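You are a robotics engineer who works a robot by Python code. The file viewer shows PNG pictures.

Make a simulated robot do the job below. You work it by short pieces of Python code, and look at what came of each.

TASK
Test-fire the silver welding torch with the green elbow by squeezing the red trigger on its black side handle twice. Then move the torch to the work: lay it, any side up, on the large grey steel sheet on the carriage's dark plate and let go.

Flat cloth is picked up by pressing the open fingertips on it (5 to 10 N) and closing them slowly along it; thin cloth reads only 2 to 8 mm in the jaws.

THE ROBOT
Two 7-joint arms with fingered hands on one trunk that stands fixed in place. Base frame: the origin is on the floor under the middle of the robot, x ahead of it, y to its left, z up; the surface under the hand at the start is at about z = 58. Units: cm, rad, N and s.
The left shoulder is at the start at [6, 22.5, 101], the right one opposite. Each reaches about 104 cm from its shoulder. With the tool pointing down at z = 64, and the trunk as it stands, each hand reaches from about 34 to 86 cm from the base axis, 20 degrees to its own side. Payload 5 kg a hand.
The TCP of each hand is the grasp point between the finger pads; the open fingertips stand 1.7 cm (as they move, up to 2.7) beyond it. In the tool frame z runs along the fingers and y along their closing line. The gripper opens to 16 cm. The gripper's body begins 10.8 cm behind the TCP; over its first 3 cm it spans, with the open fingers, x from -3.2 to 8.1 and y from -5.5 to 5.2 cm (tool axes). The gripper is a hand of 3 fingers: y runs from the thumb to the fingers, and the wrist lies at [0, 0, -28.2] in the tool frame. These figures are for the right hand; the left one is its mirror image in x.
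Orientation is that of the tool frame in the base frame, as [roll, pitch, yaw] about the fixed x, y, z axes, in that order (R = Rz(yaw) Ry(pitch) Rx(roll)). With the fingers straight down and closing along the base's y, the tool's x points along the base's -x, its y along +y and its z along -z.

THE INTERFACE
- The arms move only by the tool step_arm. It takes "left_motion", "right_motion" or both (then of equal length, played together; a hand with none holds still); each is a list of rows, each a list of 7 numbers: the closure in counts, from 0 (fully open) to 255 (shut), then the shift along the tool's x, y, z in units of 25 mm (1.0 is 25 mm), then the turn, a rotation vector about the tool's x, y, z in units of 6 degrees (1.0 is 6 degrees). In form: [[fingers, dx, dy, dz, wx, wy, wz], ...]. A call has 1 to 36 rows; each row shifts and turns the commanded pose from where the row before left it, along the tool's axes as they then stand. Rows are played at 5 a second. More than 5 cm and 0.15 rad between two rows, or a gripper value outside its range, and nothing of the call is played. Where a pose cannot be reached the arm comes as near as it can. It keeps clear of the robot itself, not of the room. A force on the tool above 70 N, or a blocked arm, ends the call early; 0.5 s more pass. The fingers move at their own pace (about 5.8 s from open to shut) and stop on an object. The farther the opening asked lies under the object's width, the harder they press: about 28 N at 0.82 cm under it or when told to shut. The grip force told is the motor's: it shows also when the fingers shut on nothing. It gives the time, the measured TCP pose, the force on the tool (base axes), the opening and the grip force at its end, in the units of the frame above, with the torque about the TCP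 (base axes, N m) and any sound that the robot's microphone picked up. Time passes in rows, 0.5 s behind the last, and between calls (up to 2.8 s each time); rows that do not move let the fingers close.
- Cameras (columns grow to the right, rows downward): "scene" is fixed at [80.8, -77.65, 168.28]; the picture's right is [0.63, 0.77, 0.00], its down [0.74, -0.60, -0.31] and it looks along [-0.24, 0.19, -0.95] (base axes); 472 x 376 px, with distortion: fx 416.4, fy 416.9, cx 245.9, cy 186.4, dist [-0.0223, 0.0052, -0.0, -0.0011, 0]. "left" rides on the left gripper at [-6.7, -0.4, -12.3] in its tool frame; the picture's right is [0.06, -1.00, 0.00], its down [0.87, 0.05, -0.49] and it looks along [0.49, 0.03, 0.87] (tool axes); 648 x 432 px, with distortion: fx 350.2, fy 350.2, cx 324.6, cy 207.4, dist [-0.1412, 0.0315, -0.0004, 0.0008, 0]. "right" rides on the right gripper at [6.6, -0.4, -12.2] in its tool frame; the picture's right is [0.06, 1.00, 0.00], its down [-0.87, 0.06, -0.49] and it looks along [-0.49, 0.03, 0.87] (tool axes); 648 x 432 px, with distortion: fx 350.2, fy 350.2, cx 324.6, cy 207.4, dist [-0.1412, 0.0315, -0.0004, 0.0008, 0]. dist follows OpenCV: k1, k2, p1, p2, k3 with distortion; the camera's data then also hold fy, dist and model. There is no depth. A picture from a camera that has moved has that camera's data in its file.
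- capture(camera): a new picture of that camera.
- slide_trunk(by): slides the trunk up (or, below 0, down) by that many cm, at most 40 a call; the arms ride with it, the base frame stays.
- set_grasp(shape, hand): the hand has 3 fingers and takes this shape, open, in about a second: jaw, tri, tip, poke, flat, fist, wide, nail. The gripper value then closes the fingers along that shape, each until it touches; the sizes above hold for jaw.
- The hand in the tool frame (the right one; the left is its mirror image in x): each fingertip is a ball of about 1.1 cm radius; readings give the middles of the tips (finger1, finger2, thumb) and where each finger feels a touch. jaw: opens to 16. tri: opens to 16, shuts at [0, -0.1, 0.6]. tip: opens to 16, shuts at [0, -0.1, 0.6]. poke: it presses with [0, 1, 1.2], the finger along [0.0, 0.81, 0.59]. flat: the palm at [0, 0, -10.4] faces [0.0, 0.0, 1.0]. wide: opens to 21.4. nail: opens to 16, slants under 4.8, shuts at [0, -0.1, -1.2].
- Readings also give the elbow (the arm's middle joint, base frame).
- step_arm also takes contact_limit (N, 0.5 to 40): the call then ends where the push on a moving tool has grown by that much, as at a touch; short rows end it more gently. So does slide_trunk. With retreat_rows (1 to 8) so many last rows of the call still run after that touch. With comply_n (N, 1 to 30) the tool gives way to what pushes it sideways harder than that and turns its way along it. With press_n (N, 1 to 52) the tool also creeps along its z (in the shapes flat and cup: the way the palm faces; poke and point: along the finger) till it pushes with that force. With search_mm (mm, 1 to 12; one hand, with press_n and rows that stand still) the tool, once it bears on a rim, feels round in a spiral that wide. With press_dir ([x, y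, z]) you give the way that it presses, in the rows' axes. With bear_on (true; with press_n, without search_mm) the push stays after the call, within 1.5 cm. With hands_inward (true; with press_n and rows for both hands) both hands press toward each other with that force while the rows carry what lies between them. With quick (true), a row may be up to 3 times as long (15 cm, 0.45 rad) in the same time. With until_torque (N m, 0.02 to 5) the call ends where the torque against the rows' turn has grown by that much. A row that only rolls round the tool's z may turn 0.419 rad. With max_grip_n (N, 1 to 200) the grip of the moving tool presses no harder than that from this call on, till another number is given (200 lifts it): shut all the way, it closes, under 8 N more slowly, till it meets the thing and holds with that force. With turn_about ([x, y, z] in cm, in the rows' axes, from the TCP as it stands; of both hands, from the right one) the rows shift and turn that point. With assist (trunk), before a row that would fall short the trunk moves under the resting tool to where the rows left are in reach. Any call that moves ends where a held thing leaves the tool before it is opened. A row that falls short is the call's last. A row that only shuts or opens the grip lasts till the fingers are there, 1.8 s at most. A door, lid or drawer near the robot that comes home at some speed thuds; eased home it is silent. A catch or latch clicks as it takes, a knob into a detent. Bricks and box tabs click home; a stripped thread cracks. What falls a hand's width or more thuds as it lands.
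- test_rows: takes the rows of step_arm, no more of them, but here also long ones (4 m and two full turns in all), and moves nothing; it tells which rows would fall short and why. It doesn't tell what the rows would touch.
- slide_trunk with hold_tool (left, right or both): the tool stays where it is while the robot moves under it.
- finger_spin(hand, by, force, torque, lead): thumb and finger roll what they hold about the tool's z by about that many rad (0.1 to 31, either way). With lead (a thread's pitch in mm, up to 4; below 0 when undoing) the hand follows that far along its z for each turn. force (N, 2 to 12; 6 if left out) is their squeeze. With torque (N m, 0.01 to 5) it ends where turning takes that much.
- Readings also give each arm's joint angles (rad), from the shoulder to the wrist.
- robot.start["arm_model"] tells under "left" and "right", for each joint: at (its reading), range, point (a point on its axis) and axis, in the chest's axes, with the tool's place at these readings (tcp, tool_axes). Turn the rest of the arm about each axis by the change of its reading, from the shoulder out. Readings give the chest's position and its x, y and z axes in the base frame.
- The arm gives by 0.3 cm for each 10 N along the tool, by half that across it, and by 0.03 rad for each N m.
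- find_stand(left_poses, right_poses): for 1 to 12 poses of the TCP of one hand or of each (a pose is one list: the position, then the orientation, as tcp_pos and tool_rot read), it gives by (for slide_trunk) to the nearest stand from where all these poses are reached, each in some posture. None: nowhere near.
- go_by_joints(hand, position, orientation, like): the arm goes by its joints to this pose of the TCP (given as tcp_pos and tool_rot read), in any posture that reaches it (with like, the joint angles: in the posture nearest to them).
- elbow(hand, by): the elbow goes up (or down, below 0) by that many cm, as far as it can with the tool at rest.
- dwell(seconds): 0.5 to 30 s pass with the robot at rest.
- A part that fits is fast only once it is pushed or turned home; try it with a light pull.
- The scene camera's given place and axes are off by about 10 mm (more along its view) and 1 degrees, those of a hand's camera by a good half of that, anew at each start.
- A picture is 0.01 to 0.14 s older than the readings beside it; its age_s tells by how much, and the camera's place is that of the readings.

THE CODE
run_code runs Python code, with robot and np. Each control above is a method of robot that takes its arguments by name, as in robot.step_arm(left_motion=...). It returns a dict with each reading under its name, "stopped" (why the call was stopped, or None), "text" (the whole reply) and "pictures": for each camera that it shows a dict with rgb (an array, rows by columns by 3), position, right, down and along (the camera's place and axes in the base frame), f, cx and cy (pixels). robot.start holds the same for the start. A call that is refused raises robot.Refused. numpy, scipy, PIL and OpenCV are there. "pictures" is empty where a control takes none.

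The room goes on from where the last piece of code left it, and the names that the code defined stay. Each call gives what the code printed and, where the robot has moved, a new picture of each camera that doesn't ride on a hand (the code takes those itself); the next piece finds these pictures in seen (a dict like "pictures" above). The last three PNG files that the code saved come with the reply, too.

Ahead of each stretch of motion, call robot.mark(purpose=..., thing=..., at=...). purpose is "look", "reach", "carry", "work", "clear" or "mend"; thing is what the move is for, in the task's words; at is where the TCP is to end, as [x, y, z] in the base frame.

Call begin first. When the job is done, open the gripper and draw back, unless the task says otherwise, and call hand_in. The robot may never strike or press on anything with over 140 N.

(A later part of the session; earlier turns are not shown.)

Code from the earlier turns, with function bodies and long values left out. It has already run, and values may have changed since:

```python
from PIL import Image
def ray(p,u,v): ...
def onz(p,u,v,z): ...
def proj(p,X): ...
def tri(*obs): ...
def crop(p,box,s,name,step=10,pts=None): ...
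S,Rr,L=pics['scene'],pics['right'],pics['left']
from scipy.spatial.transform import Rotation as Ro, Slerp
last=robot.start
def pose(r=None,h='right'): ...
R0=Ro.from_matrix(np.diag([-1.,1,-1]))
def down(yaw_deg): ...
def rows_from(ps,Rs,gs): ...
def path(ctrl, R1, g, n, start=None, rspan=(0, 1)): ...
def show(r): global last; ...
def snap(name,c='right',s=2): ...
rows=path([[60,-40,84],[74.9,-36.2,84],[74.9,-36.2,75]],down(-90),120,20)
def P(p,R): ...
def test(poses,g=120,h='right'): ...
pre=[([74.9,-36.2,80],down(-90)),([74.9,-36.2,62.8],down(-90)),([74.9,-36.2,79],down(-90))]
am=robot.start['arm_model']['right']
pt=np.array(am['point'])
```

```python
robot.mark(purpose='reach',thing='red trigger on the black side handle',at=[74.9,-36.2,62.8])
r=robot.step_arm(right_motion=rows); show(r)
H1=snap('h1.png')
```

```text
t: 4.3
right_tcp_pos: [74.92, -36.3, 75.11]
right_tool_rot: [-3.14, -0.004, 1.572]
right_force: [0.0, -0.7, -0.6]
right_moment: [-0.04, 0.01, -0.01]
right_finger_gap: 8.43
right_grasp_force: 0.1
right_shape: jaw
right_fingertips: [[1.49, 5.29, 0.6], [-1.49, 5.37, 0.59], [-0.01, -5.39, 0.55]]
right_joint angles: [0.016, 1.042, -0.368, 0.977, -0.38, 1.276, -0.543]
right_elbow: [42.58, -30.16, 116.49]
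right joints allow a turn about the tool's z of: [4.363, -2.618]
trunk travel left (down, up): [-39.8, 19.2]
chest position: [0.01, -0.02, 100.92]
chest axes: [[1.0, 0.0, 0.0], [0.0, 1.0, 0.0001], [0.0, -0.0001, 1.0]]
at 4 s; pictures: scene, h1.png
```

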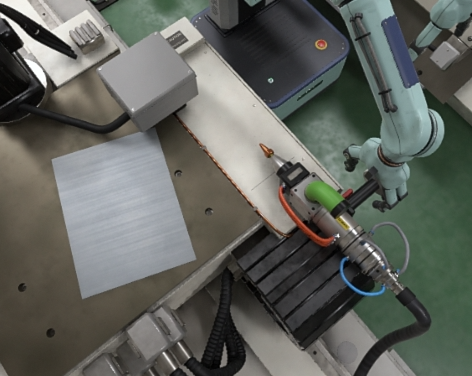

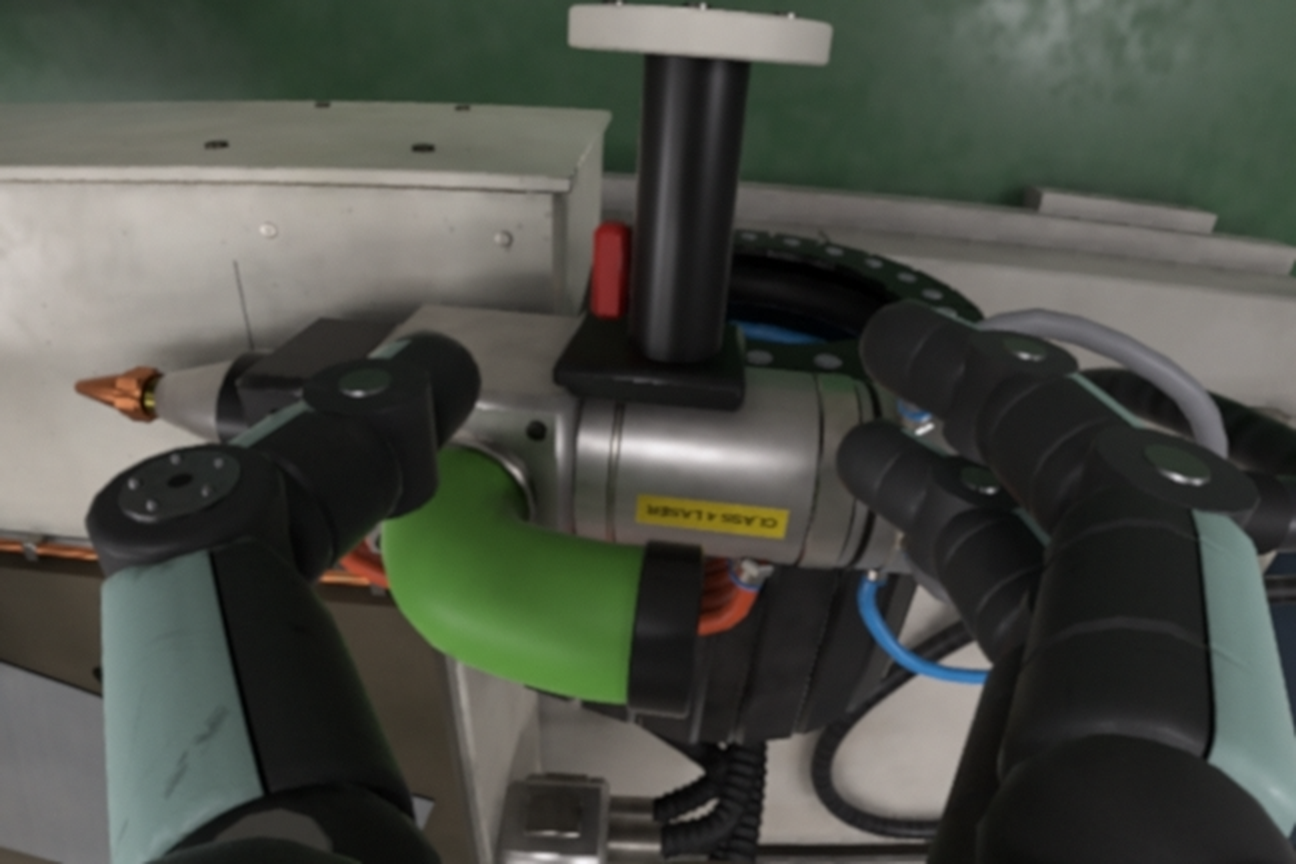

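```python
F={'tip':[(S,259.7,143.3),(Rr,365.6,157.5),(H1,38.5,193.5)],
'neck':[(S,270.7,154.5),(Rr,360.7,203),(H1,75,198)],
'ledge screw':[(S,302.8,158.8),(Rr,410.2,229.7),(H1,133.7,114.7)],
'ledge screw2':[(Rr,396,292),(H1,251.3,119.3)],
'line end':[(S,294,156.7),(Rr,402,215.3),(H1,117.5,130.3)],
'screwD':[(Rr,372.5,356.5),(H1,268.3,215)],
'trig outer':[(S,351,190.5),(Rr,411.5,343.5),(H1,306,113)],
'trig inner':[(Rr,387.5,343.5),(H1,304,156)],
'blue':[(S,347,256.5),(Rr,311,403),(H1,436,288)],
'orange rear':[(S,337.5,235),(Rr,321,391),(H1,375,284)],
'ledge corner':[(S,342.5,188.5),(Rr,410,308),(H1,285,90)],
}
for k,v in F.items(): print(k,*tri(*v), '| hand only', *tri(*v[-2:]))
for n,u,v,z in [('hL',322,29,62.7),('hR',374.5,32,62.7),('hL2',316,165,62.7),('hR2',362,168,62.7),('trigL',296.5,120,62.5),('trigL2',295.5,152,62.5),('trigR',314.5,135,62.5),('discL',284,12,62.7),('discR',415.5,20,62.7)]:
    print(n,onz(H1,u,v,z).round(2))
def ony(p,u,v,y):
    o,d=ray(p,u,v); return o+d*(y-o[1])/d[1]
for n,u,v in [('elb end mid',349,314),('elb cap start',318,312),('elb mid',270,305),('elb lo',300,271),('elb hi',300,350)]:
    print(n,ony(H1,u,v,-44.65).round(2))
crop(H1,(170,90,450,380),4,'a.png',20)
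```

```text
tip [ 47.1  -44.91  60.02] [0.62, 0.2, 0.73] | hand only [ 47.41 -45.02  59.71] [0.39, 0.39]
neck [ 51.94 -44.86  60.97] [0.6, 0.15, 0.56] | hand only [ 52.32 -44.89  60.71] [0.19, 0.19]
ledge screw [ 57.53 -37.64  57.5 ] [0.42, 0.22, 0.61] | hand only [ 57.73 -37.73  57.26] [0.39, 0.39]
ledge screw2 [ 68.53 -37.73  57.3 ] [0.41, 0.41] | hand only [ 68.53 -37.73  57.3 ] [0.41, 0.41]
line end [ 55.52 -39.13  57.42] [0.47, 0.28, 0.71] | hand only [ 55.76 -39.21  57.16] [0.46, 0.46]
screwD [ 71.31 -41.76  66.55] [0.41, 0.41] | hand only [ 71.31 -41.76  66.55] [0.41, 0.41]
trig outer [ 73.3  -35.49  62.73] [0.2, 0.4, 0.57] | hand only [ 73.44 -35.55  62.55] [0.47, 0.47]
trig inner [ 73.47 -38.89  62.59] [0.37, 0.37] | hand only [ 73.47 -38.89  62.59] [0.37, 0.37]
blue [ 85.08 -48.91  65.22] [0.03, 0.34, 0.33] | hand only [ 85.07 -48.93  65.21] [0.33, 0.33]
orange rear [ 79.59 -47.58  66.52] [0.18, 0.3, 0.3] | hand only [ 79.55 -47.68  66.46] [0.28, 0.28]
ledge corner [ 71.19 -35.01  57.8 ] [0.37, 0.25, 0.58] | hand only [ 71.47 -35.07  57.46] [0.37, 0.37]
hL [ 74.46 -30.33  62.7 ]
hR [ 77.87 -30.28  62.7 ]
hL2 [ 74.58 -39.86  62.7 ]
hR2 [ 78.08 -39.88  62.7 ]
trigL [ 73.   -36.54  62.5 ]
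trigL2 [ 72.99 -38.99  62.5 ]
trigR [ 74.35 -37.58  62.5 ]
discL [ 71.98 -29.43  62.7 ]
discR [ 80.44 -29.31  62.7 ]
elb end mid [ 76.94 -44.65  73.01]
elb cap start [ 75.16 -44.65  72.96]
elb mid [ 72.36 -44.65  72.6 ]
elb lo [ 73.92 -44.65  69.38]
elb hi [ 74.28 -44.65  75.68]
at 4 s; pictures: a.png
```

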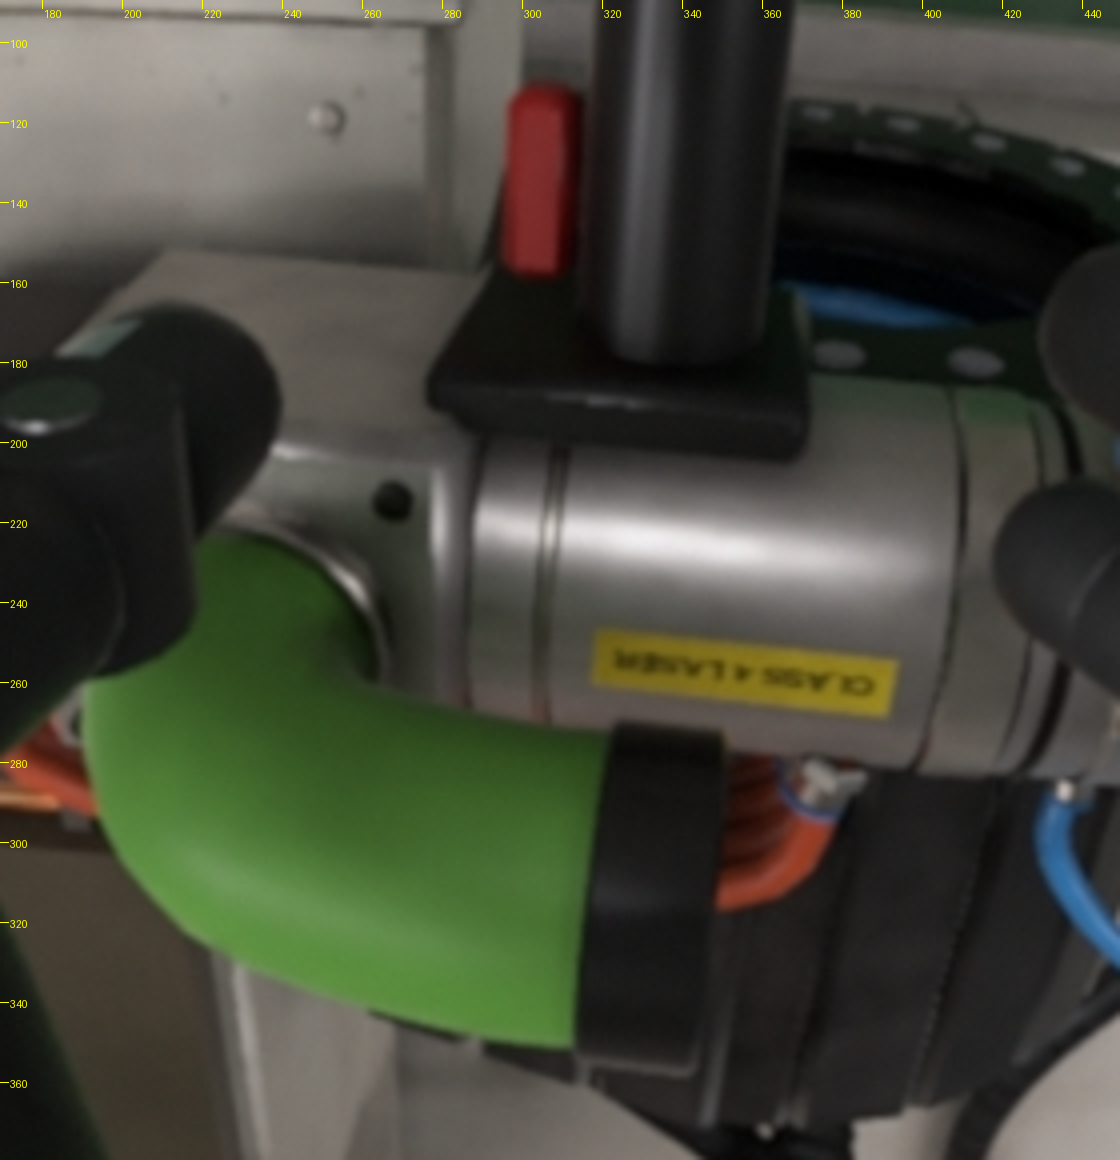

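```python
from scipy.optimize import least_squares
views={'S':(S,'scene'),'R':(Rr,'right'),'L':(L,'left'),'H1':(H1,'right')}
OBS={'tip':[('S',259.7,143.3),('R',365.6,157.5),('H1',38.5,193.5)],
'neck':[('S',270.7,154.5),('R',360.7,201),('H1',75,198),('L',625.5,146)],
'ls1':[('S',302.8,158.8),('R',410.2,229.7),('H1',133.7,114.7),('L',570.8,97.2)],
'ls2':[('R',396,292),('H1',251.3,119.3),('L',589.7,2.5)],
'ls0':[('S',254,105),('R',447,49.5),('L',536,240.5)],
'le1':[('S',294,156.7),('R',402,215.3),('H1',117.5,130.3),('L',578,112.5)],
'le2':[('S',251,189.5),('R',275.5,208.3)],
'screwA':[('S',295.2,189.7),('R',327,315.7)],
'screwB':[('S',313.2,175.3),('R',378.6,317.5)],
'screwC':[('S',312.8,208.2),('R',323.5,354.6)],
'screwD':[('R',372,356.5),('H1',267.8,214.6)],
'hole1':[('S',178,173),('R',148,75.5)],
'hole2':[('S',208.5,211),('R',167,196)],
'clip1':[('S',202.5,147),('R',248,56.5)],
'clip2':[('S',255,208),('R',254,245.5),('H1',188.5,293.5)],
'trig outer':[('S',351,190.5),('R',411.5,343.5),('H1',306,113)],
'trig inner':[('R',387.5,343.5),('H1',304,154)],
'blue':[('S',347,256.5),('R',311,403),('H1',436,287)],
'orange rear':[('S',337.5,235),('R',321,391),('H1',375,284)],
'ledge corner':[('S',342.5,188.5),('R',410,308),('H1',285,92)],
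}
def corr(p,e):
    B=np.stack([p['right'],p['down'],p['along']],1)
    B2=B@Ro.from_rotvec(e[3:]).as_matrix()
    q=dict(p);q['position']=p['position']+B@e[:3];q['right'],q['down'],q['along']=B2.T
    return q
def ba():
    global E,PT
    names=list(OBS);cams=['scene','right','left']
    X0=np.array([tri(*[(views[v][0],a,b) for v,a,b in OBS[n]])[0] for n in names])
    def f(x):
        E={c:x[6*i:6*i+6] for i,c in enumerate(cams)};X=x[18:].reshape(-1,3)
        V={k:corr(p,E[c]) for k,(p,c) in views.items()}
        res=[]
        for n,Xi in zip(names,X):
            for v,a,b in OBS[n]: res+=list((proj(V[v],Xi)[0]-[a,b])/(0.5 if v=='S' else 0.9))
        for c in cams:
            k=1 if c=='scene' else .55
            res+=list(E[c][:3]/(0.7*k))+list(E[c][3:]/(0.012*k))
        return np.array(res)
    s=least_squares(f,np.r_[np.zeros(18),X0.ravel()],loss='soft_l1')
    E={c:s.x[6*i:6*i+6] for i,c in enumerate(cams)};PT=dict(zip(names,s.x[18:].reshape(-1,3)))
    print('rms',np.sqrt(np.mean(s.fun**2)))
    for c in cams: print(c,E[c].round(3))
    for n in names: print(n,PT[n].round(2))
ba()
Sc,Rc,H1c=corr(S,E['scene']),corr(Rr,E['right']),corr(H1,E['right'])
for n,u,v,z in [('hL',322,29,62.7),('hR',374.5,32,62.7),('hL2',316,165,62.7),('hR2',362,168,62.7),('trigL',296.5,120,62.5),('trigL2',295.5,152,62.5),('trigR',314.5,135,62.5)]:
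    print(n,onz(H1c,u,v,z).round(2))
def onx(p,u,v,x):
    o,d=ray(p,u,v); return o+d*(x-o[0])/d[0]
print('handle axis',[onx(Rc,420,356,x).round(2) for x in (75.7,76,76.3)])
print('trig',[onx(Rc,400,343.5,x).round(2) for x in (73.1,73.4,73.7)])
for z in (58,59,60):
    print(z,[onz(Sc,u,v,z).round(1).tolist() for u,v in [(51.5,159.3),(155,127),(195.7,259),(82,298.3)]],[onz(Rc,u,v,z).round(1).tolist() for u,v in [(139.5,0),(111.5,168),(66,233),(0,209)]],onz(H1c,217.5,398.5,z).round(1))
```

```text
rms 0.5467978031878487
scene [-0.258  0.258  0.812 -0.001  0.002 -0.002]
right [-0.146 -0.097 -0.808 -0.002 -0.007 -0.001]
left [-0.033  0.216  0.239 -0.001 -0.003  0.004]
tip [ 46.9  -45.07  60.3 ]
neck [ 51.67 -44.98  61.05]
ls1 [ 57.34 -37.77  57.7 ]
ls2 [ 68.26 -37.8   57.64]
ls0 [ 35.53 -37.77  57.88]
le1 [ 55.34 -39.29  57.65]
le2 [ 55.22 -55.03  57.85]
screwA [ 64.37 -48.08  66.4 ]
screwB [ 64.37 -41.94  66.35]
screwC [ 70.86 -48.07  67.  ]
screwD [ 71.05 -41.93  66.91]
hole1 [ 39.42 -67.87  59.78]
hole2 [ 53.24 -67.86  59.76]
clip1 [ 37.41 -57.66  59.08]
clip2 [ 60.28 -57.76  59.03]
trig outer [ 73.28 -35.67  62.81]
trig inner [ 73.27 -38.87  62.84]
blue [ 85.13 -49.21  65.43]
orange rear [ 79.51 -47.94  66.77]
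ledge corner [ 71.17 -35.21  57.89]
hL [ 74.12 -29.95  62.7 ]
hR [ 77.62 -29.9   62.7 ]
hL2 [ 74.22 -39.74  62.7 ]
hR2 [ 77.82 -39.76  62.7 ]
trigL [ 72.6  -36.33  62.5 ]
trigL2 [ 72.59 -38.84  62.5 ]
trigR [ 73.98 -37.4   62.5 ]
handle axis [array([ 75.7 , -33.75,  63.08]), array([ 76.  , -33.64,  62.85]), array([ 76.3 , -33.52,  62.62])]
trig [array([ 73.1 , -37.21,  62.98]), array([ 73.4 , -37.11,  62.73]), array([ 73.7 , -37.01,  62.49])]
58 [[12.8, -93.0, 58.0], [23.1, -64.5, 58.0], [60.8, -78.3, 58.0], [50.5, -106.8, 58.0]] [[32.3, -68.7, 58.0], [50.8, -75.4, 58.0], [61.1, -85.1, 58.0], [57.9, -94.7, 58.0]] [ 60.7 -81.   58. ]
59 [[13.4, -92.9, 59.0], [23.7, -64.6, 59.0], [61.0, -78.3, 59.0], [50.8, -106.5, 59.0]] [[32.3, -68.2, 59.0], [50.3, -74.7, 59.0], [60.4, -84.1, 59.0], [57.2, -93.5, 59.0]] [ 61.2 -79.3  59. ]
60 [[14.1, -92.7, 60.0], [24.2, -64.8, 60.0], [61.2, -78.3, 60.0], [51.1, -106.3, 60.0]] [[32.4, -67.7, 60.0], [49.8, -74.0, 60.0], [59.6, -83.2, 60.0], [56.6, -92.3, 60.0]] [ 61.6 -77.6  60. ]
at 4 s; pictures: none, as the robot has not moved
```

```python
robot.mark(purpose='reach',thing='red trigger on the black side handle',at=[75.35,-36.7,63.2])
r=robot.step_arm(right_motion=path([[75.35,-36.7,63.2]],down(-90),140,10)); show(r)
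H2=snap('h2.png')
```

```text
t: 6.7
right_tcp_pos: [75.47, -36.67, 63.14]
right_tool_rot: [3.14, 0.0, 1.573]
right_force: [0.2, 0.3, -1.2]
right_moment: [0.0, -0.02, 0.01]
right_finger_gap: 7.19
right_grasp_force: 0.2
right_shape: jaw
right_fingertips: [[1.47, 4.59, 0.59], [-1.5, 4.63, 0.6], [-0.02, -4.83, 0.51]]
right_joint angles: [0.099, 1.234, -0.339, 0.897, -0.332, 1.117, -0.492]
right_elbow: [44.66, -30.67, 108.28]
right joints allow a turn about the tool's z of: [4.014, -2.793]
trunk travel left (down, up): [-39.8, 19.2]
chest position: [0.03, -0.02, 100.92]
chest axes: [[1.0, 0.0, -0.0003], [0.0, 1.0, 0.0001], [0.0003, -0.0001, 1.0]]
at 7 s; pictures: scene, h2.png
```

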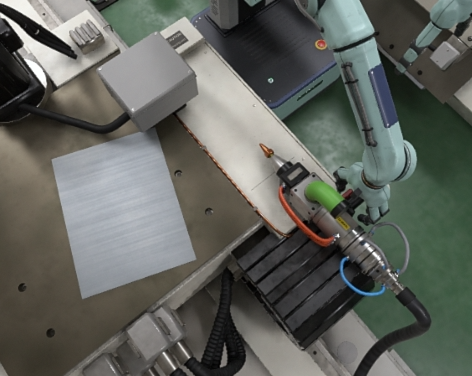

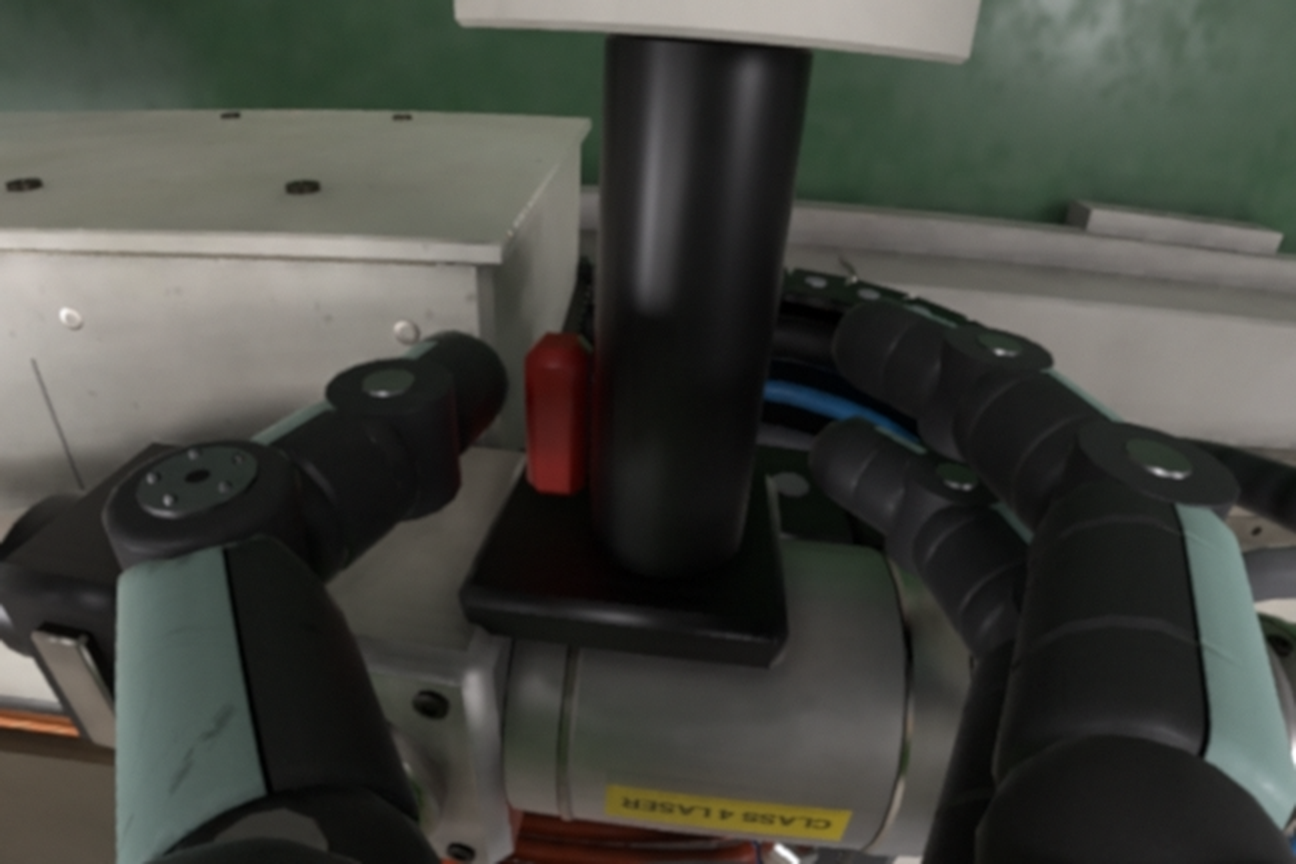

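```python
views['H2']=(H2,'right')
for n,u,v in [('ls1',35,158.5),('ls2',203,165),('le1',16.7,179),('screwD',214.7,351.7),('screwC',230.2,426),('ledge corner',250,126),('trig outer',279,171),('trig inner',277,239)]:
    OBS[n].append(('H2',u,v))
OBS['side1']=[('H1',108,72.2),('H2',11.7,92.2),('L',523.2,124.3)]
OBS['side2']=[('H1',211.2,73.7),('H2',151,93.2),('L',536.2,43.8)]
OBS['side3']=[('H1',161,52),('H2',115.2,57.5),('L',470.7,109.7)]
OBS['side4']=[('H1',231,53.7),('H2',201,58.5),('L',476.5,51.7)]
ba()
H2c=corr(H2,E['right'])
p,R=pose()
tips=p+R.apply(np.array(last['right_fingertips']))
print(tips,proj(H2c,tips),proj(H2,tips))
crop(H2,(180,120,480,300),4,'a.png',20,pts=proj(H2c,tips))
```

```text
rms 0.5454801766473412
scene [-0.176  0.483  0.292  0.001  0.001 -0.001]
right [-0.084 -0.217 -0.893  0.    -0.007 -0.001]
left [-0.245  0.191  0.275 -0.003 -0.005  0.003]
tip [ 46.75 -44.98  60.06]
neck [ 51.56 -44.88  60.77]
ls1 [ 57.26 -37.62  57.37]
ls2 [ 68.24 -37.63  57.29]
ls0 [ 35.31 -37.63  57.6 ]
le1 [ 55.25 -39.15  57.32]
le2 [ 55.14 -55.02  57.54]
screwA [ 64.37 -48.01  66.14]
screwB [ 64.38 -41.84  66.08]
screwC [ 71.07 -48.03  66.65]
screwD [ 71.06 -41.86  66.64]
hole1 [ 39.23 -67.95  59.51]
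hole2 [ 53.15 -67.94  59.47]
clip1 [ 37.2  -57.66  58.82]
clip2 [ 60.22 -57.76  58.75]
trig outer [ 73.32 -35.46  62.44]
trig inner [ 73.25 -38.75  62.62]
blue [ 85.27 -49.18  65.17]
orange rear [ 79.6  -47.91  66.52]
ledge corner [ 71.17 -35.06  57.59]
side1 [ 52.22 -34.6   52.34]
side2 [ 63.25 -34.6   52.33]
side3 [ 49.22 -34.55  32.36]
side4 [ 60.19 -34.6   32.23]
[[ 80.0576833  -35.18988666  62.55731103]
 [ 80.10424398 -38.15979127  62.54737474]
 [ 70.64087418 -36.70064188  62.62230813]] [[440.14117297 176.34259364]
 [426.89512241 235.02911392]
 [217.14169544 196.14151306]] [[442.64787138 168.76373857]
 [428.34532623 231.47407234]
 [205.84738732 190.16616558]]
at 7 s; pictures: a.png
```

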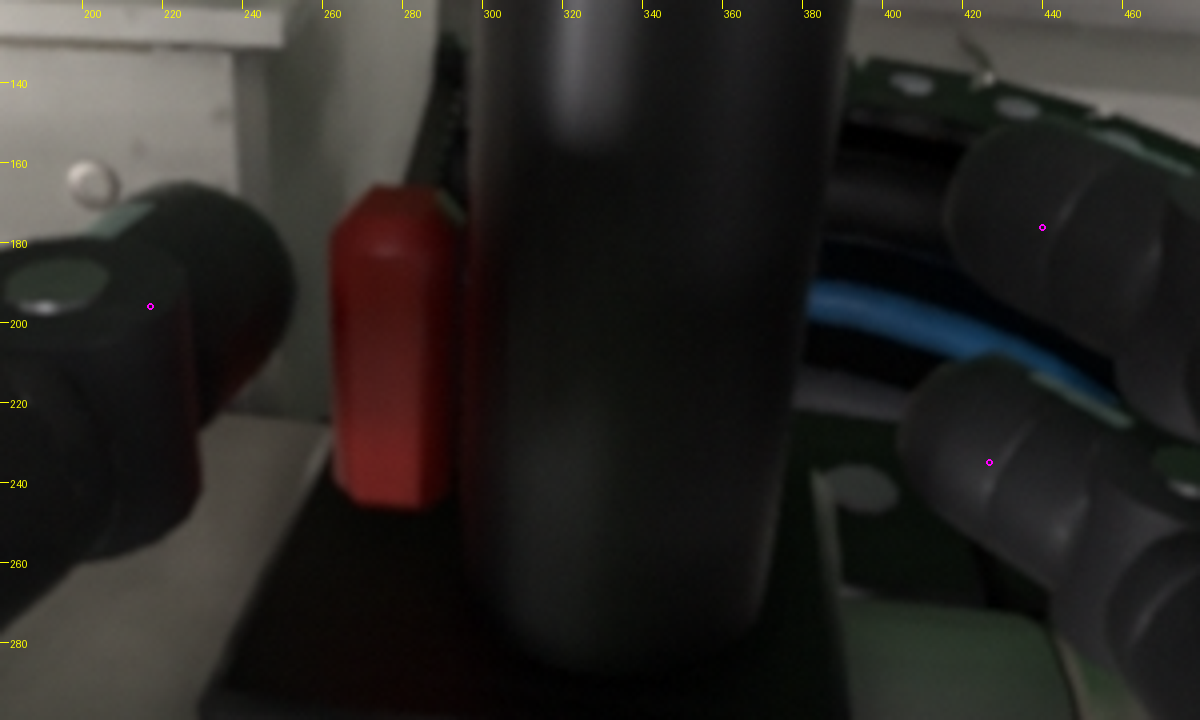

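```python
robot.mark(purpose='work',thing='red trigger, first squeeze',at=[75.4,-36.7,62.95])
r=robot.step_arm(right_motion=[[255,0,0,0.08,0,0,0]]+[[255,0,0,0,0,0,0]]*6,max_grip_n=20); show(r)
H3=snap('h3.png')
```

```text
t: 8.5
right_tcp_pos: [75.48, -36.73, 62.86]
right_tool_rot: [3.138, 0.002, 1.573]
right_force: [1.6, 0.1, 0.1]
right_mean force: [-0.22, 0.11, 0.22]
right_moment: [0.0, -0.01, 0.03]
right_finger_gap: 4.25
right_grasp_force: 14.8
right_shape: jaw
right_fingertips: [[1.47, 2.53, 0.71], [-1.51, 2.51, 0.65], [-0.03, -4.06, 0.53]]
right_touch: [[1.47, 1.76, 0.28], [-1.48, 1.7, 0.31], [-0.02, -2.97, 0.45]]
right_joint angles: [0.101, 1.237, -0.339, 0.894, -0.332, 1.114, -0.492]
right_elbow: [44.5, -30.67, 108.28]
right joints allow a turn about the tool's z of: [4.014, -2.793]
trunk travel left (down, up): [-39.8, 19.2]
chest position: [0.02, -0.02, 100.92]
chest axes: [[1.0, 0.0001, -0.0002], [-0.0001, 1.0, 0.0001], [0.0002, -0.0001, 1.0]]
at 9 s; pictures: scene, h3.png
```

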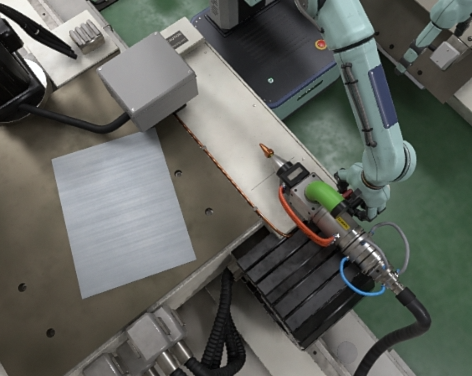

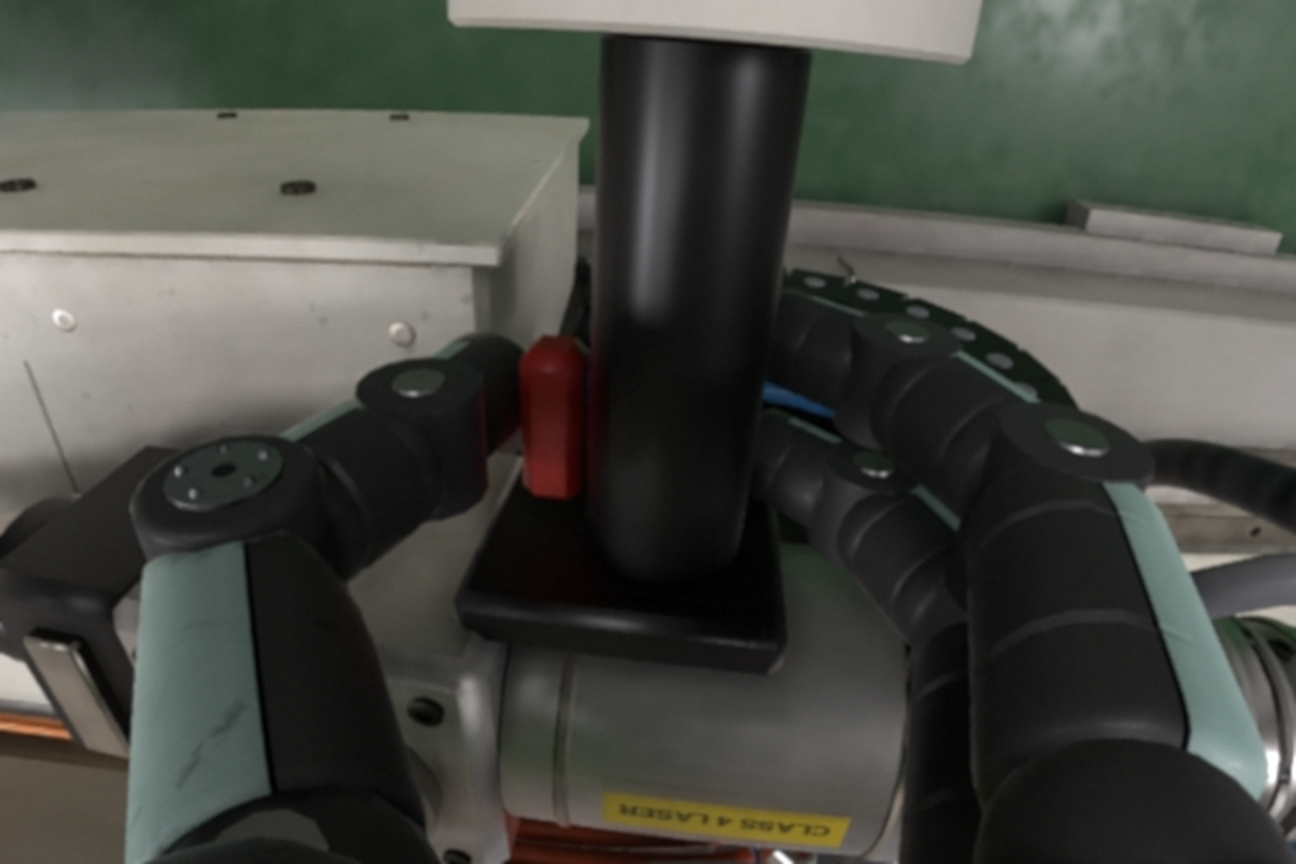

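```python
r=robot.dwell(seconds=0.5); show(r)
H4=snap('h4.png')
```

```text
t: 9.0
right_tcp_pos: [75.51, -36.66, 62.73]
right_tool_rot: [3.138, 0.002, 1.573]
right_force: [3.3, 0.8, -0.2]
right_mean force: [1.88, -0.45, 0.16]
right_moment: [-0.01, 0.01, -0.02]
right_finger_gap: 3.78
right_grasp_force: 19.9
right_shape: jaw
right_fingertips: [[1.46, 2.33, 0.61], [-1.48, 2.26, 0.53], [0.08, -3.39, 0.48]]
right_touch: [[1.49, 1.57, 0.19], [-1.52, 1.57, 0.22], [-0.03, -2.4, 0.22]]
right_joint angles: [0.103, 1.239, -0.337, 0.894, -0.332, 1.114, -0.492]
right_elbow: [44.82, -30.75, 108.24]
trunk travel left (down, up): [-39.8, 19.2]
chest position: [0.05, -0.03, 100.92]
chest axes: [[1.0, 0.0002, -0.0005], [-0.0002, 1.0, 0.0002], [0.0005, -0.0002, 1.0]]
heard: click
at 9 s; pictures: scene, h4.png
```

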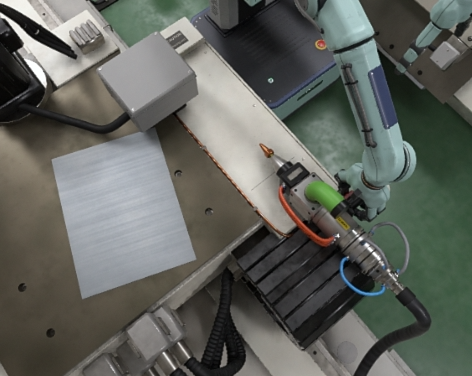

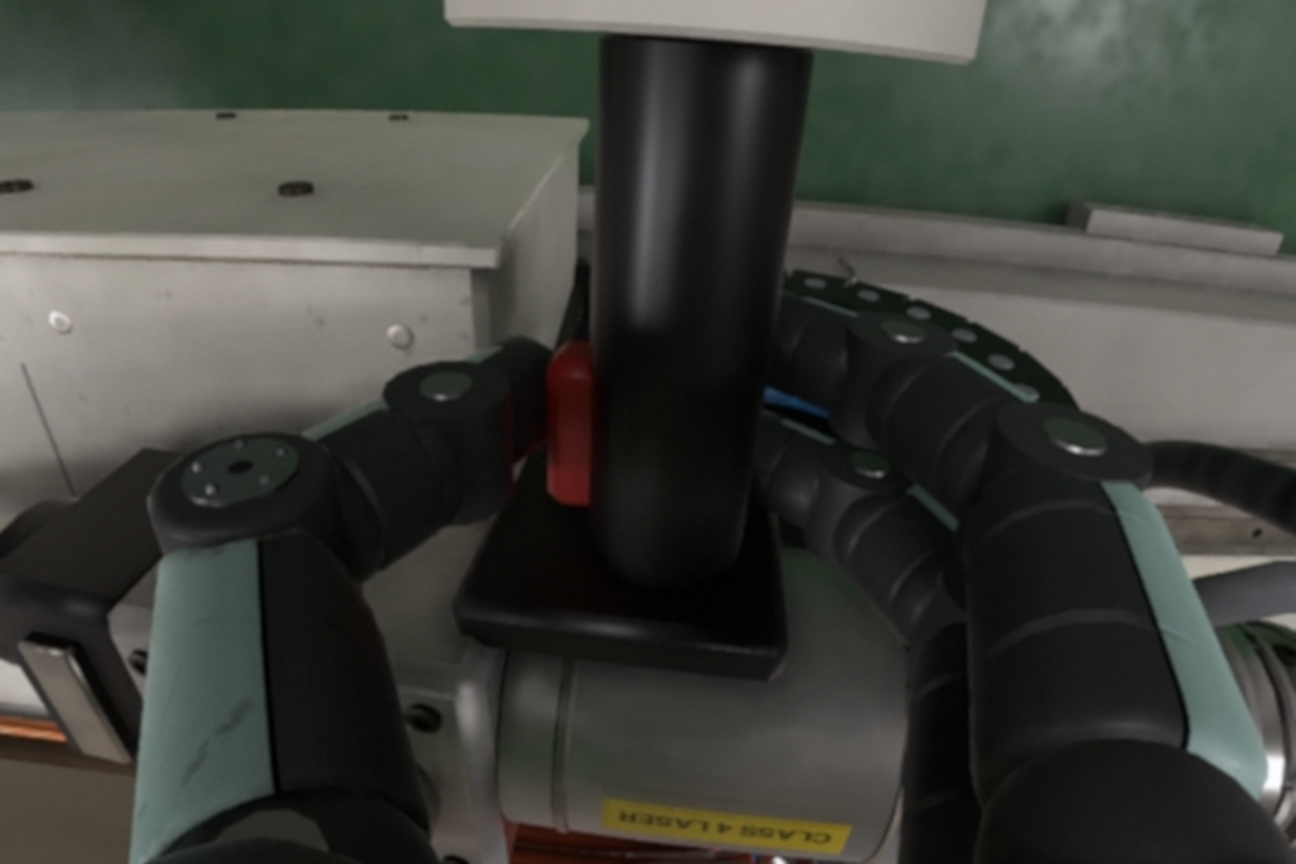

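```python
r=robot.step_arm(right_motion=[[255,0,0,0,0,0,0]],max_grip_n=26); show(r)
H5=snap('h5.png')
robot.mark(purpose='work',thing='red trigger, release between squeezes',at=[75.4,-36.7,62.9])
r=robot.step_arm(right_motion=[[150,0,0,0,0,0,0]]); show(r)
H6=snap('h6.png')
```

```text
t: 9.6
right_tcp_pos: [75.53, -36.66, 62.73]
right_tool_rot: [3.14, 0.002, 1.573]
right_force: [3.9, 0.3, 0.5]
right_mean force: [3.96, -0.59, 0.15]
right_moment: [-0.03, 0.13, -0.01]
right_finger_gap: 3.57
right_grasp_force: 25.9
right_shape: jaw
right_fingertips: [[1.46, 2.33, 0.61], [-1.48, 2.26, 0.53], [0.08, -3.39, 0.48]]
right_touch: [[1.5, 1.61, 0.2], [-1.46, 1.65, 0.16], [-0.03, -2.47, 0.21]]
right_joint angles: [0.103, 1.241, -0.339, 0.888, -0.332, 1.117, -0.492]
right_elbow: [44.93, -30.7, 108.06]
right joints allow a turn about the tool's z of: [4.014, -2.793]
trunk travel left (down, up): [-39.8, 19.2]
chest position: [0.05, -0.03, 100.92]
chest axes: [[1.0, 0.0001, -0.0005], [-0.0001, 1.0, 0.0002], [0.0005, -0.0002, 1.0]]
t: 11.4
right_tcp_pos: [75.38, -36.71, 62.78]
right_tool_rot: [3.138, 0.002, 1.573]
right_force: [-0.2, 0.9, -0.3]
right_mean force: [1.0, 0.12, -1.19]
right_moment: [-0.01, -0.01, 0.01]
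right_finger_gap: 6.78
right_grasp_force: 0.1
right_shape: jaw
right_fingertips: [[1.57, 4.43, 0.63], [-1.48, 4.33, 0.55], [0.0, -4.59, 0.46]]
right_joint angles: [0.101, 1.236, -0.339, 0.899, -0.332, 1.112, -0.49]
right_elbow: [44.56, -30.46, 108.51]
right joints allow a turn about the tool's z of: [4.014, -2.793]
trunk travel left (down, up): [-39.8, 19.2]
chest position: [0.01, -0.02, 100.92]
chest axes: [[1.0, 0.0, -0.0001], [0.0, 1.0, 0.0001], [0.0001, -0.0001, 1.0]]
at 11 s; pictures: scene, h5.png, h6.png
```

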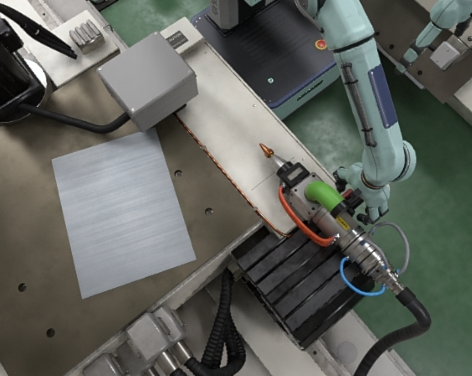

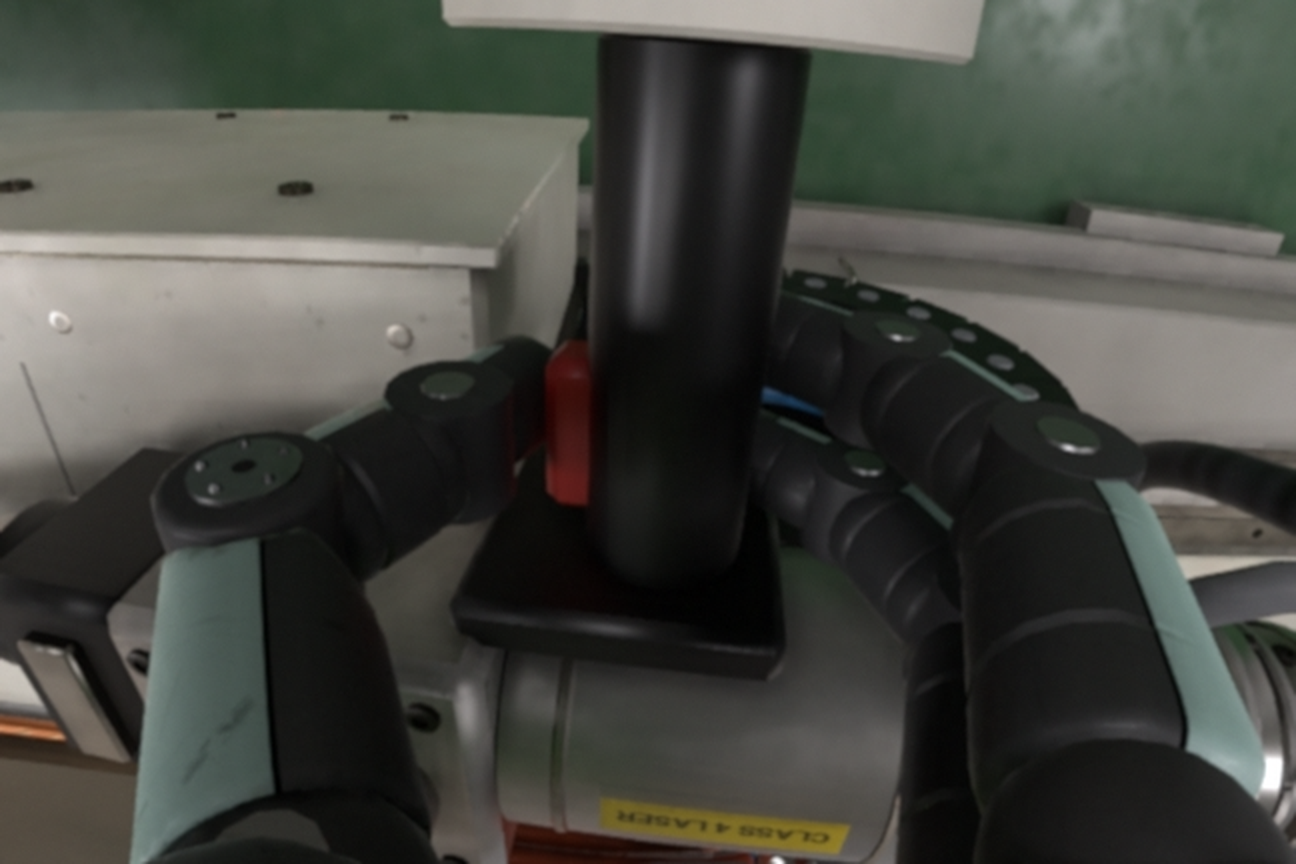

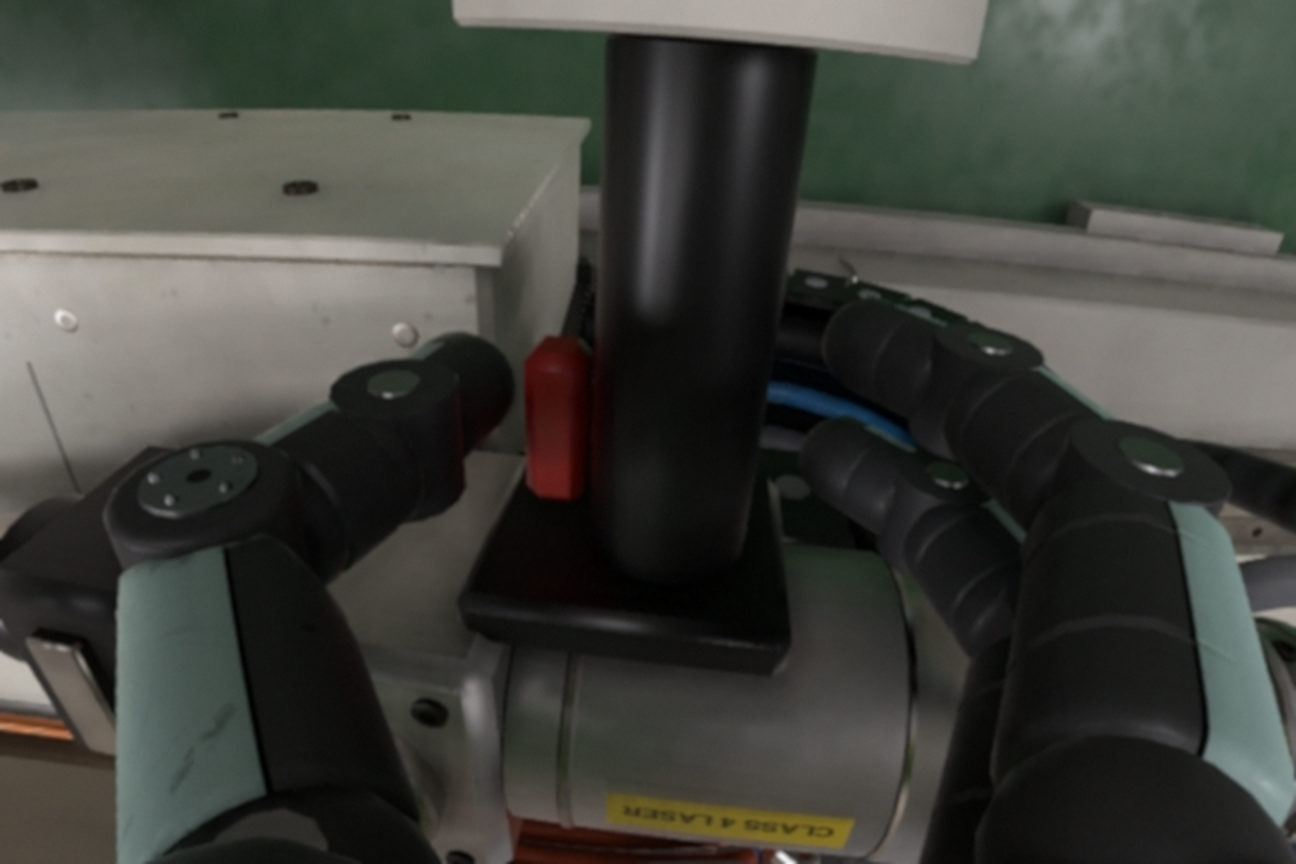

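```python
robot.mark(purpose='work',thing='red trigger, second squeeze',at=[75.4,-36.7,62.8])
r=robot.step_arm(right_motion=[[255,0,0,0,0,0,0]]*3,max_grip_n=23); show(r)
H7=snap('h7.png')
```

```text
t: 13.7
right_tcp_pos: [75.51, -36.6, 62.62]
right_tool_rot: [3.138, 0.002, 1.573]
right_force: [4.4, -0.3, 0.4]
right_mean force: [0.92, -0.1, -0.07]
right_moment: [0.01, 0.07, 0.0]
right_finger_gap: 3.76
right_grasp_force: 22.7
right_shape: jaw
right_fingertips: [[1.46, 2.27, 0.66], [-1.5, 2.34, 0.54], [0.0, -3.3, 0.41]]
right_touch: [[1.51, 1.64, 0.25], [-1.48, 1.64, 0.21], [0.01, -2.41, 0.26]]
right_joint angles: [0.103, 1.241, -0.339, 0.89, -0.332, 1.115, -0.492]
right_elbow: [44.82, -30.7, 108.24]
right joints allow a turn about the tool's z of: [4.014, -2.793]
trunk travel left (down, up): [-39.8, 19.2]
chest position: [0.05, -0.03, 100.92]
chest axes: [[1.0, 0.0002, -0.0005], [-0.0002, 1.0, 0.0002], [0.0005, -0.0002, 1.0]]
heard: click
at 14 s; pictures: scene, h7.png
```

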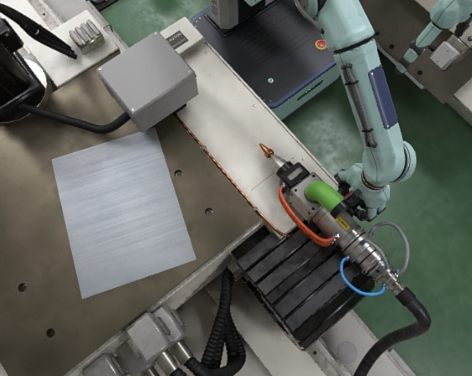

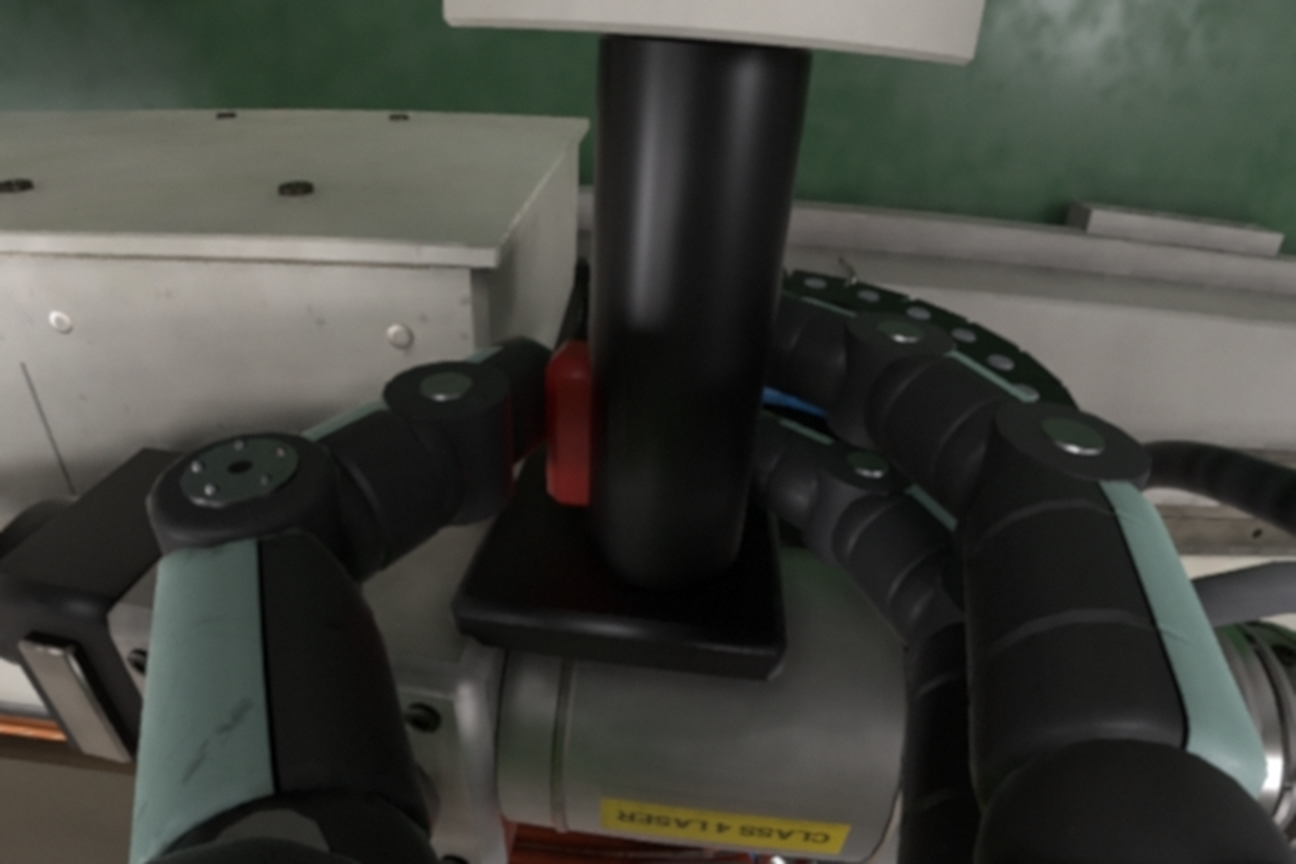

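```python
robot.mark(purpose='clear',thing='red trigger',at=[75.4,-36.7,62.8])
r=robot.step_arm(right_motion=[[130,0,0,0,0,0,0]]); show(r)
H8=snap('h8.png')
Sc,Rc,H1c,H2c=corr(S,E['scene']),corr(Rr,E['right']),corr(H1,E['right']),corr(H2,E['right'])
# elbow cross-sections from tangent rays
for (a,b) in [((300,270.5),(295,349.5)),((320,272.5),(312,351)),((346,271.5),(342,357)),((270,263),(258,341))]:
    o,d1=ray(H1c,*a);_,d2=ray(H1c,*b);d=(d1+d2)/np.linalg.norm(d1+d2);t=(-44.93-o[1])/d[1]
    print('elbow',(o+t*d).round(2),'r',round(t*np.sin(np.arccos(d1@d2)/2),2))
for (a,b) in [((395,186),(388,281)),((425,190),(418,283))]:
    o,d1=ray(H1c,*a);_,d2=ray(H1c,*b);d=(d1+d2)/np.linalg.norm(d1+d2);t=(-44.93-o[1])/d[1]
    print('barrel',(o+t*d).round(2),'r',round(t*np.sin(np.arccos(d1@d2)/2),2))
print('elbow y from R',onz(Rc,350,380,72).round(2),onz(Rc,348,410,72.2).round(2),'S',onz(Sc,336.5,204.5,72.2).round(2))
# finger joints in tool frame
p2=np.array([75.47,-36.67,63.14]);R2=Ro.from_euler('xyz',[3.14,0,1.573])
for n,u,v,x in [('th dip',194,191,1.2),('th pip',99,238,1.3),('f1 dip',499,172,2.6),('f1 pip',579,229,2.75)]:
    o,d=ray(H2c,u,v);o=R2.inv().apply(o-p2);d=R2.inv().apply(d);print(n,(o+d*(x-o[0])/d[0]).round(2))
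for z in (62,66,70,75):
    print('cable',z,[onz(Sc,u,v,z).round(1).tolist() for u,v in [(127,115),(102,129),(60,118),(22,106)]])
for z in (50,55,60,65):
    print('conn',z,[onz(Sc,u,v,z).round(1).tolist() for u,v in [(127,330),(149,312),(168,343),(146,360),(162,306)]])
print('motor base',[onz(Sc,u,v,60).round(1).tolist() for u,v in [(50,90),(35,115),(5,124)]])
```

```text
t: 16.5
right_tcp_pos: [75.51, -36.72, 62.7]
right_tool_rot: [3.138, 0.002, 1.573]
right_force: [-0.2, 0.6, 0.5]
right_mean force: [0.07, 0.18, 0.29]
right_moment: [-0.04, 0.0, 0.02]
right_finger_gap: 7.85
right_grasp_force: 0.1
right_shape: jaw
right_fingertips: [[1.52, 4.9, 0.62], [-1.44, 4.92, 0.57], [-0.02, -5.2, 0.3]]
right_joint angles: [0.103, 1.244, -0.337, 0.883, -0.333, 1.119, -0.494]
right_elbow: [44.75, -30.77, 107.83]
right joints allow a turn about the tool's z of: [4.014, -2.793]
trunk travel left (down, up): [-39.8, 19.2]
chest position: [0.02, -0.02, 100.92]
chest axes: [[1.0, 0.0, -0.0001], [0.0, 1.0, 0.0001], [0.0001, -0.0001, 1.0]]
elbow [ 73.68 -44.93  72.64] r 2.36
elbow [ 74.81 -44.93  72.7 ] r 2.35
elbow [ 76.52 -44.93  72.79] r 2.55
elbow [ 71.55 -44.93  72.12] r 2.41
barrel [ 80.92 -44.93  63.5 ] r 3.97
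barrel [ 83.45 -44.93  63.73] r 3.89
elbow y from R [ 68.3  -45.18  72.  ] [ 74.33 -44.81  72.2 ] S [ 74.37 -44.58  72.2 ]
th dip [ 1.2  -5.05 -1.43]
th pip [ 1.3  -6.8  -4.84]
f1 dip [ 2.6   6.06 -1.27]
f1 pip [ 2.75  6.58 -5.29]
cable 62 [[17.0, -69.1, 62.0], [16.2, -77.0, 62.0], [5.8, -84.3, 62.0], [-4.5, -90.8, 62.0]]
cable 66 [[19.4, -69.4, 66.0], [18.6, -77.0, 66.0], [8.6, -84.1, 66.0], [-1.2, -90.3, 66.0]]
cable 70 [[21.8, -69.7, 70.0], [21.1, -77.0, 70.0], [11.4, -83.8, 70.0], [2.0, -89.8, 70.0]]
cable 75 [[24.9, -70.2, 75.0], [24.1, -77.1, 75.0], [15.0, -83.5, 75.0], [6.0, -89.2, 75.0]]
conn 50 [[62.9, -104.2, 50.0], [62.8, -96.9, 50.0], [72.5, -97.6, 50.0], [72.3, -104.6, 50.0], [63.8, -93.3, 50.0]]
conn 55 [[63.7, -103.1, 55.0], [63.6, -96.1, 55.0], [72.9, -96.8, 55.0], [72.6, -103.5, 55.0], [64.5, -92.6, 55.0]]
conn 60 [[64.4, -102.0, 60.0], [64.4, -95.3, 60.0], [73.2, -95.9, 60.0], [73.0, -102.3, 60.0], [65.2, -92.0, 60.0]]
conn 65 [[65.2, -100.9, 65.0], [65.1, -94.5, 65.0], [73.6, -95.1, 65.0], [73.4, -101.2, 65.0], [66.0, -91.3, 65.0]]
motor base [[-5.5, -81.9, 60.0], [-1.1, -89.6, 60.0], [-4.1, -97.7, 60.0]]
at 16 s; pictures: scene, h8.png
```

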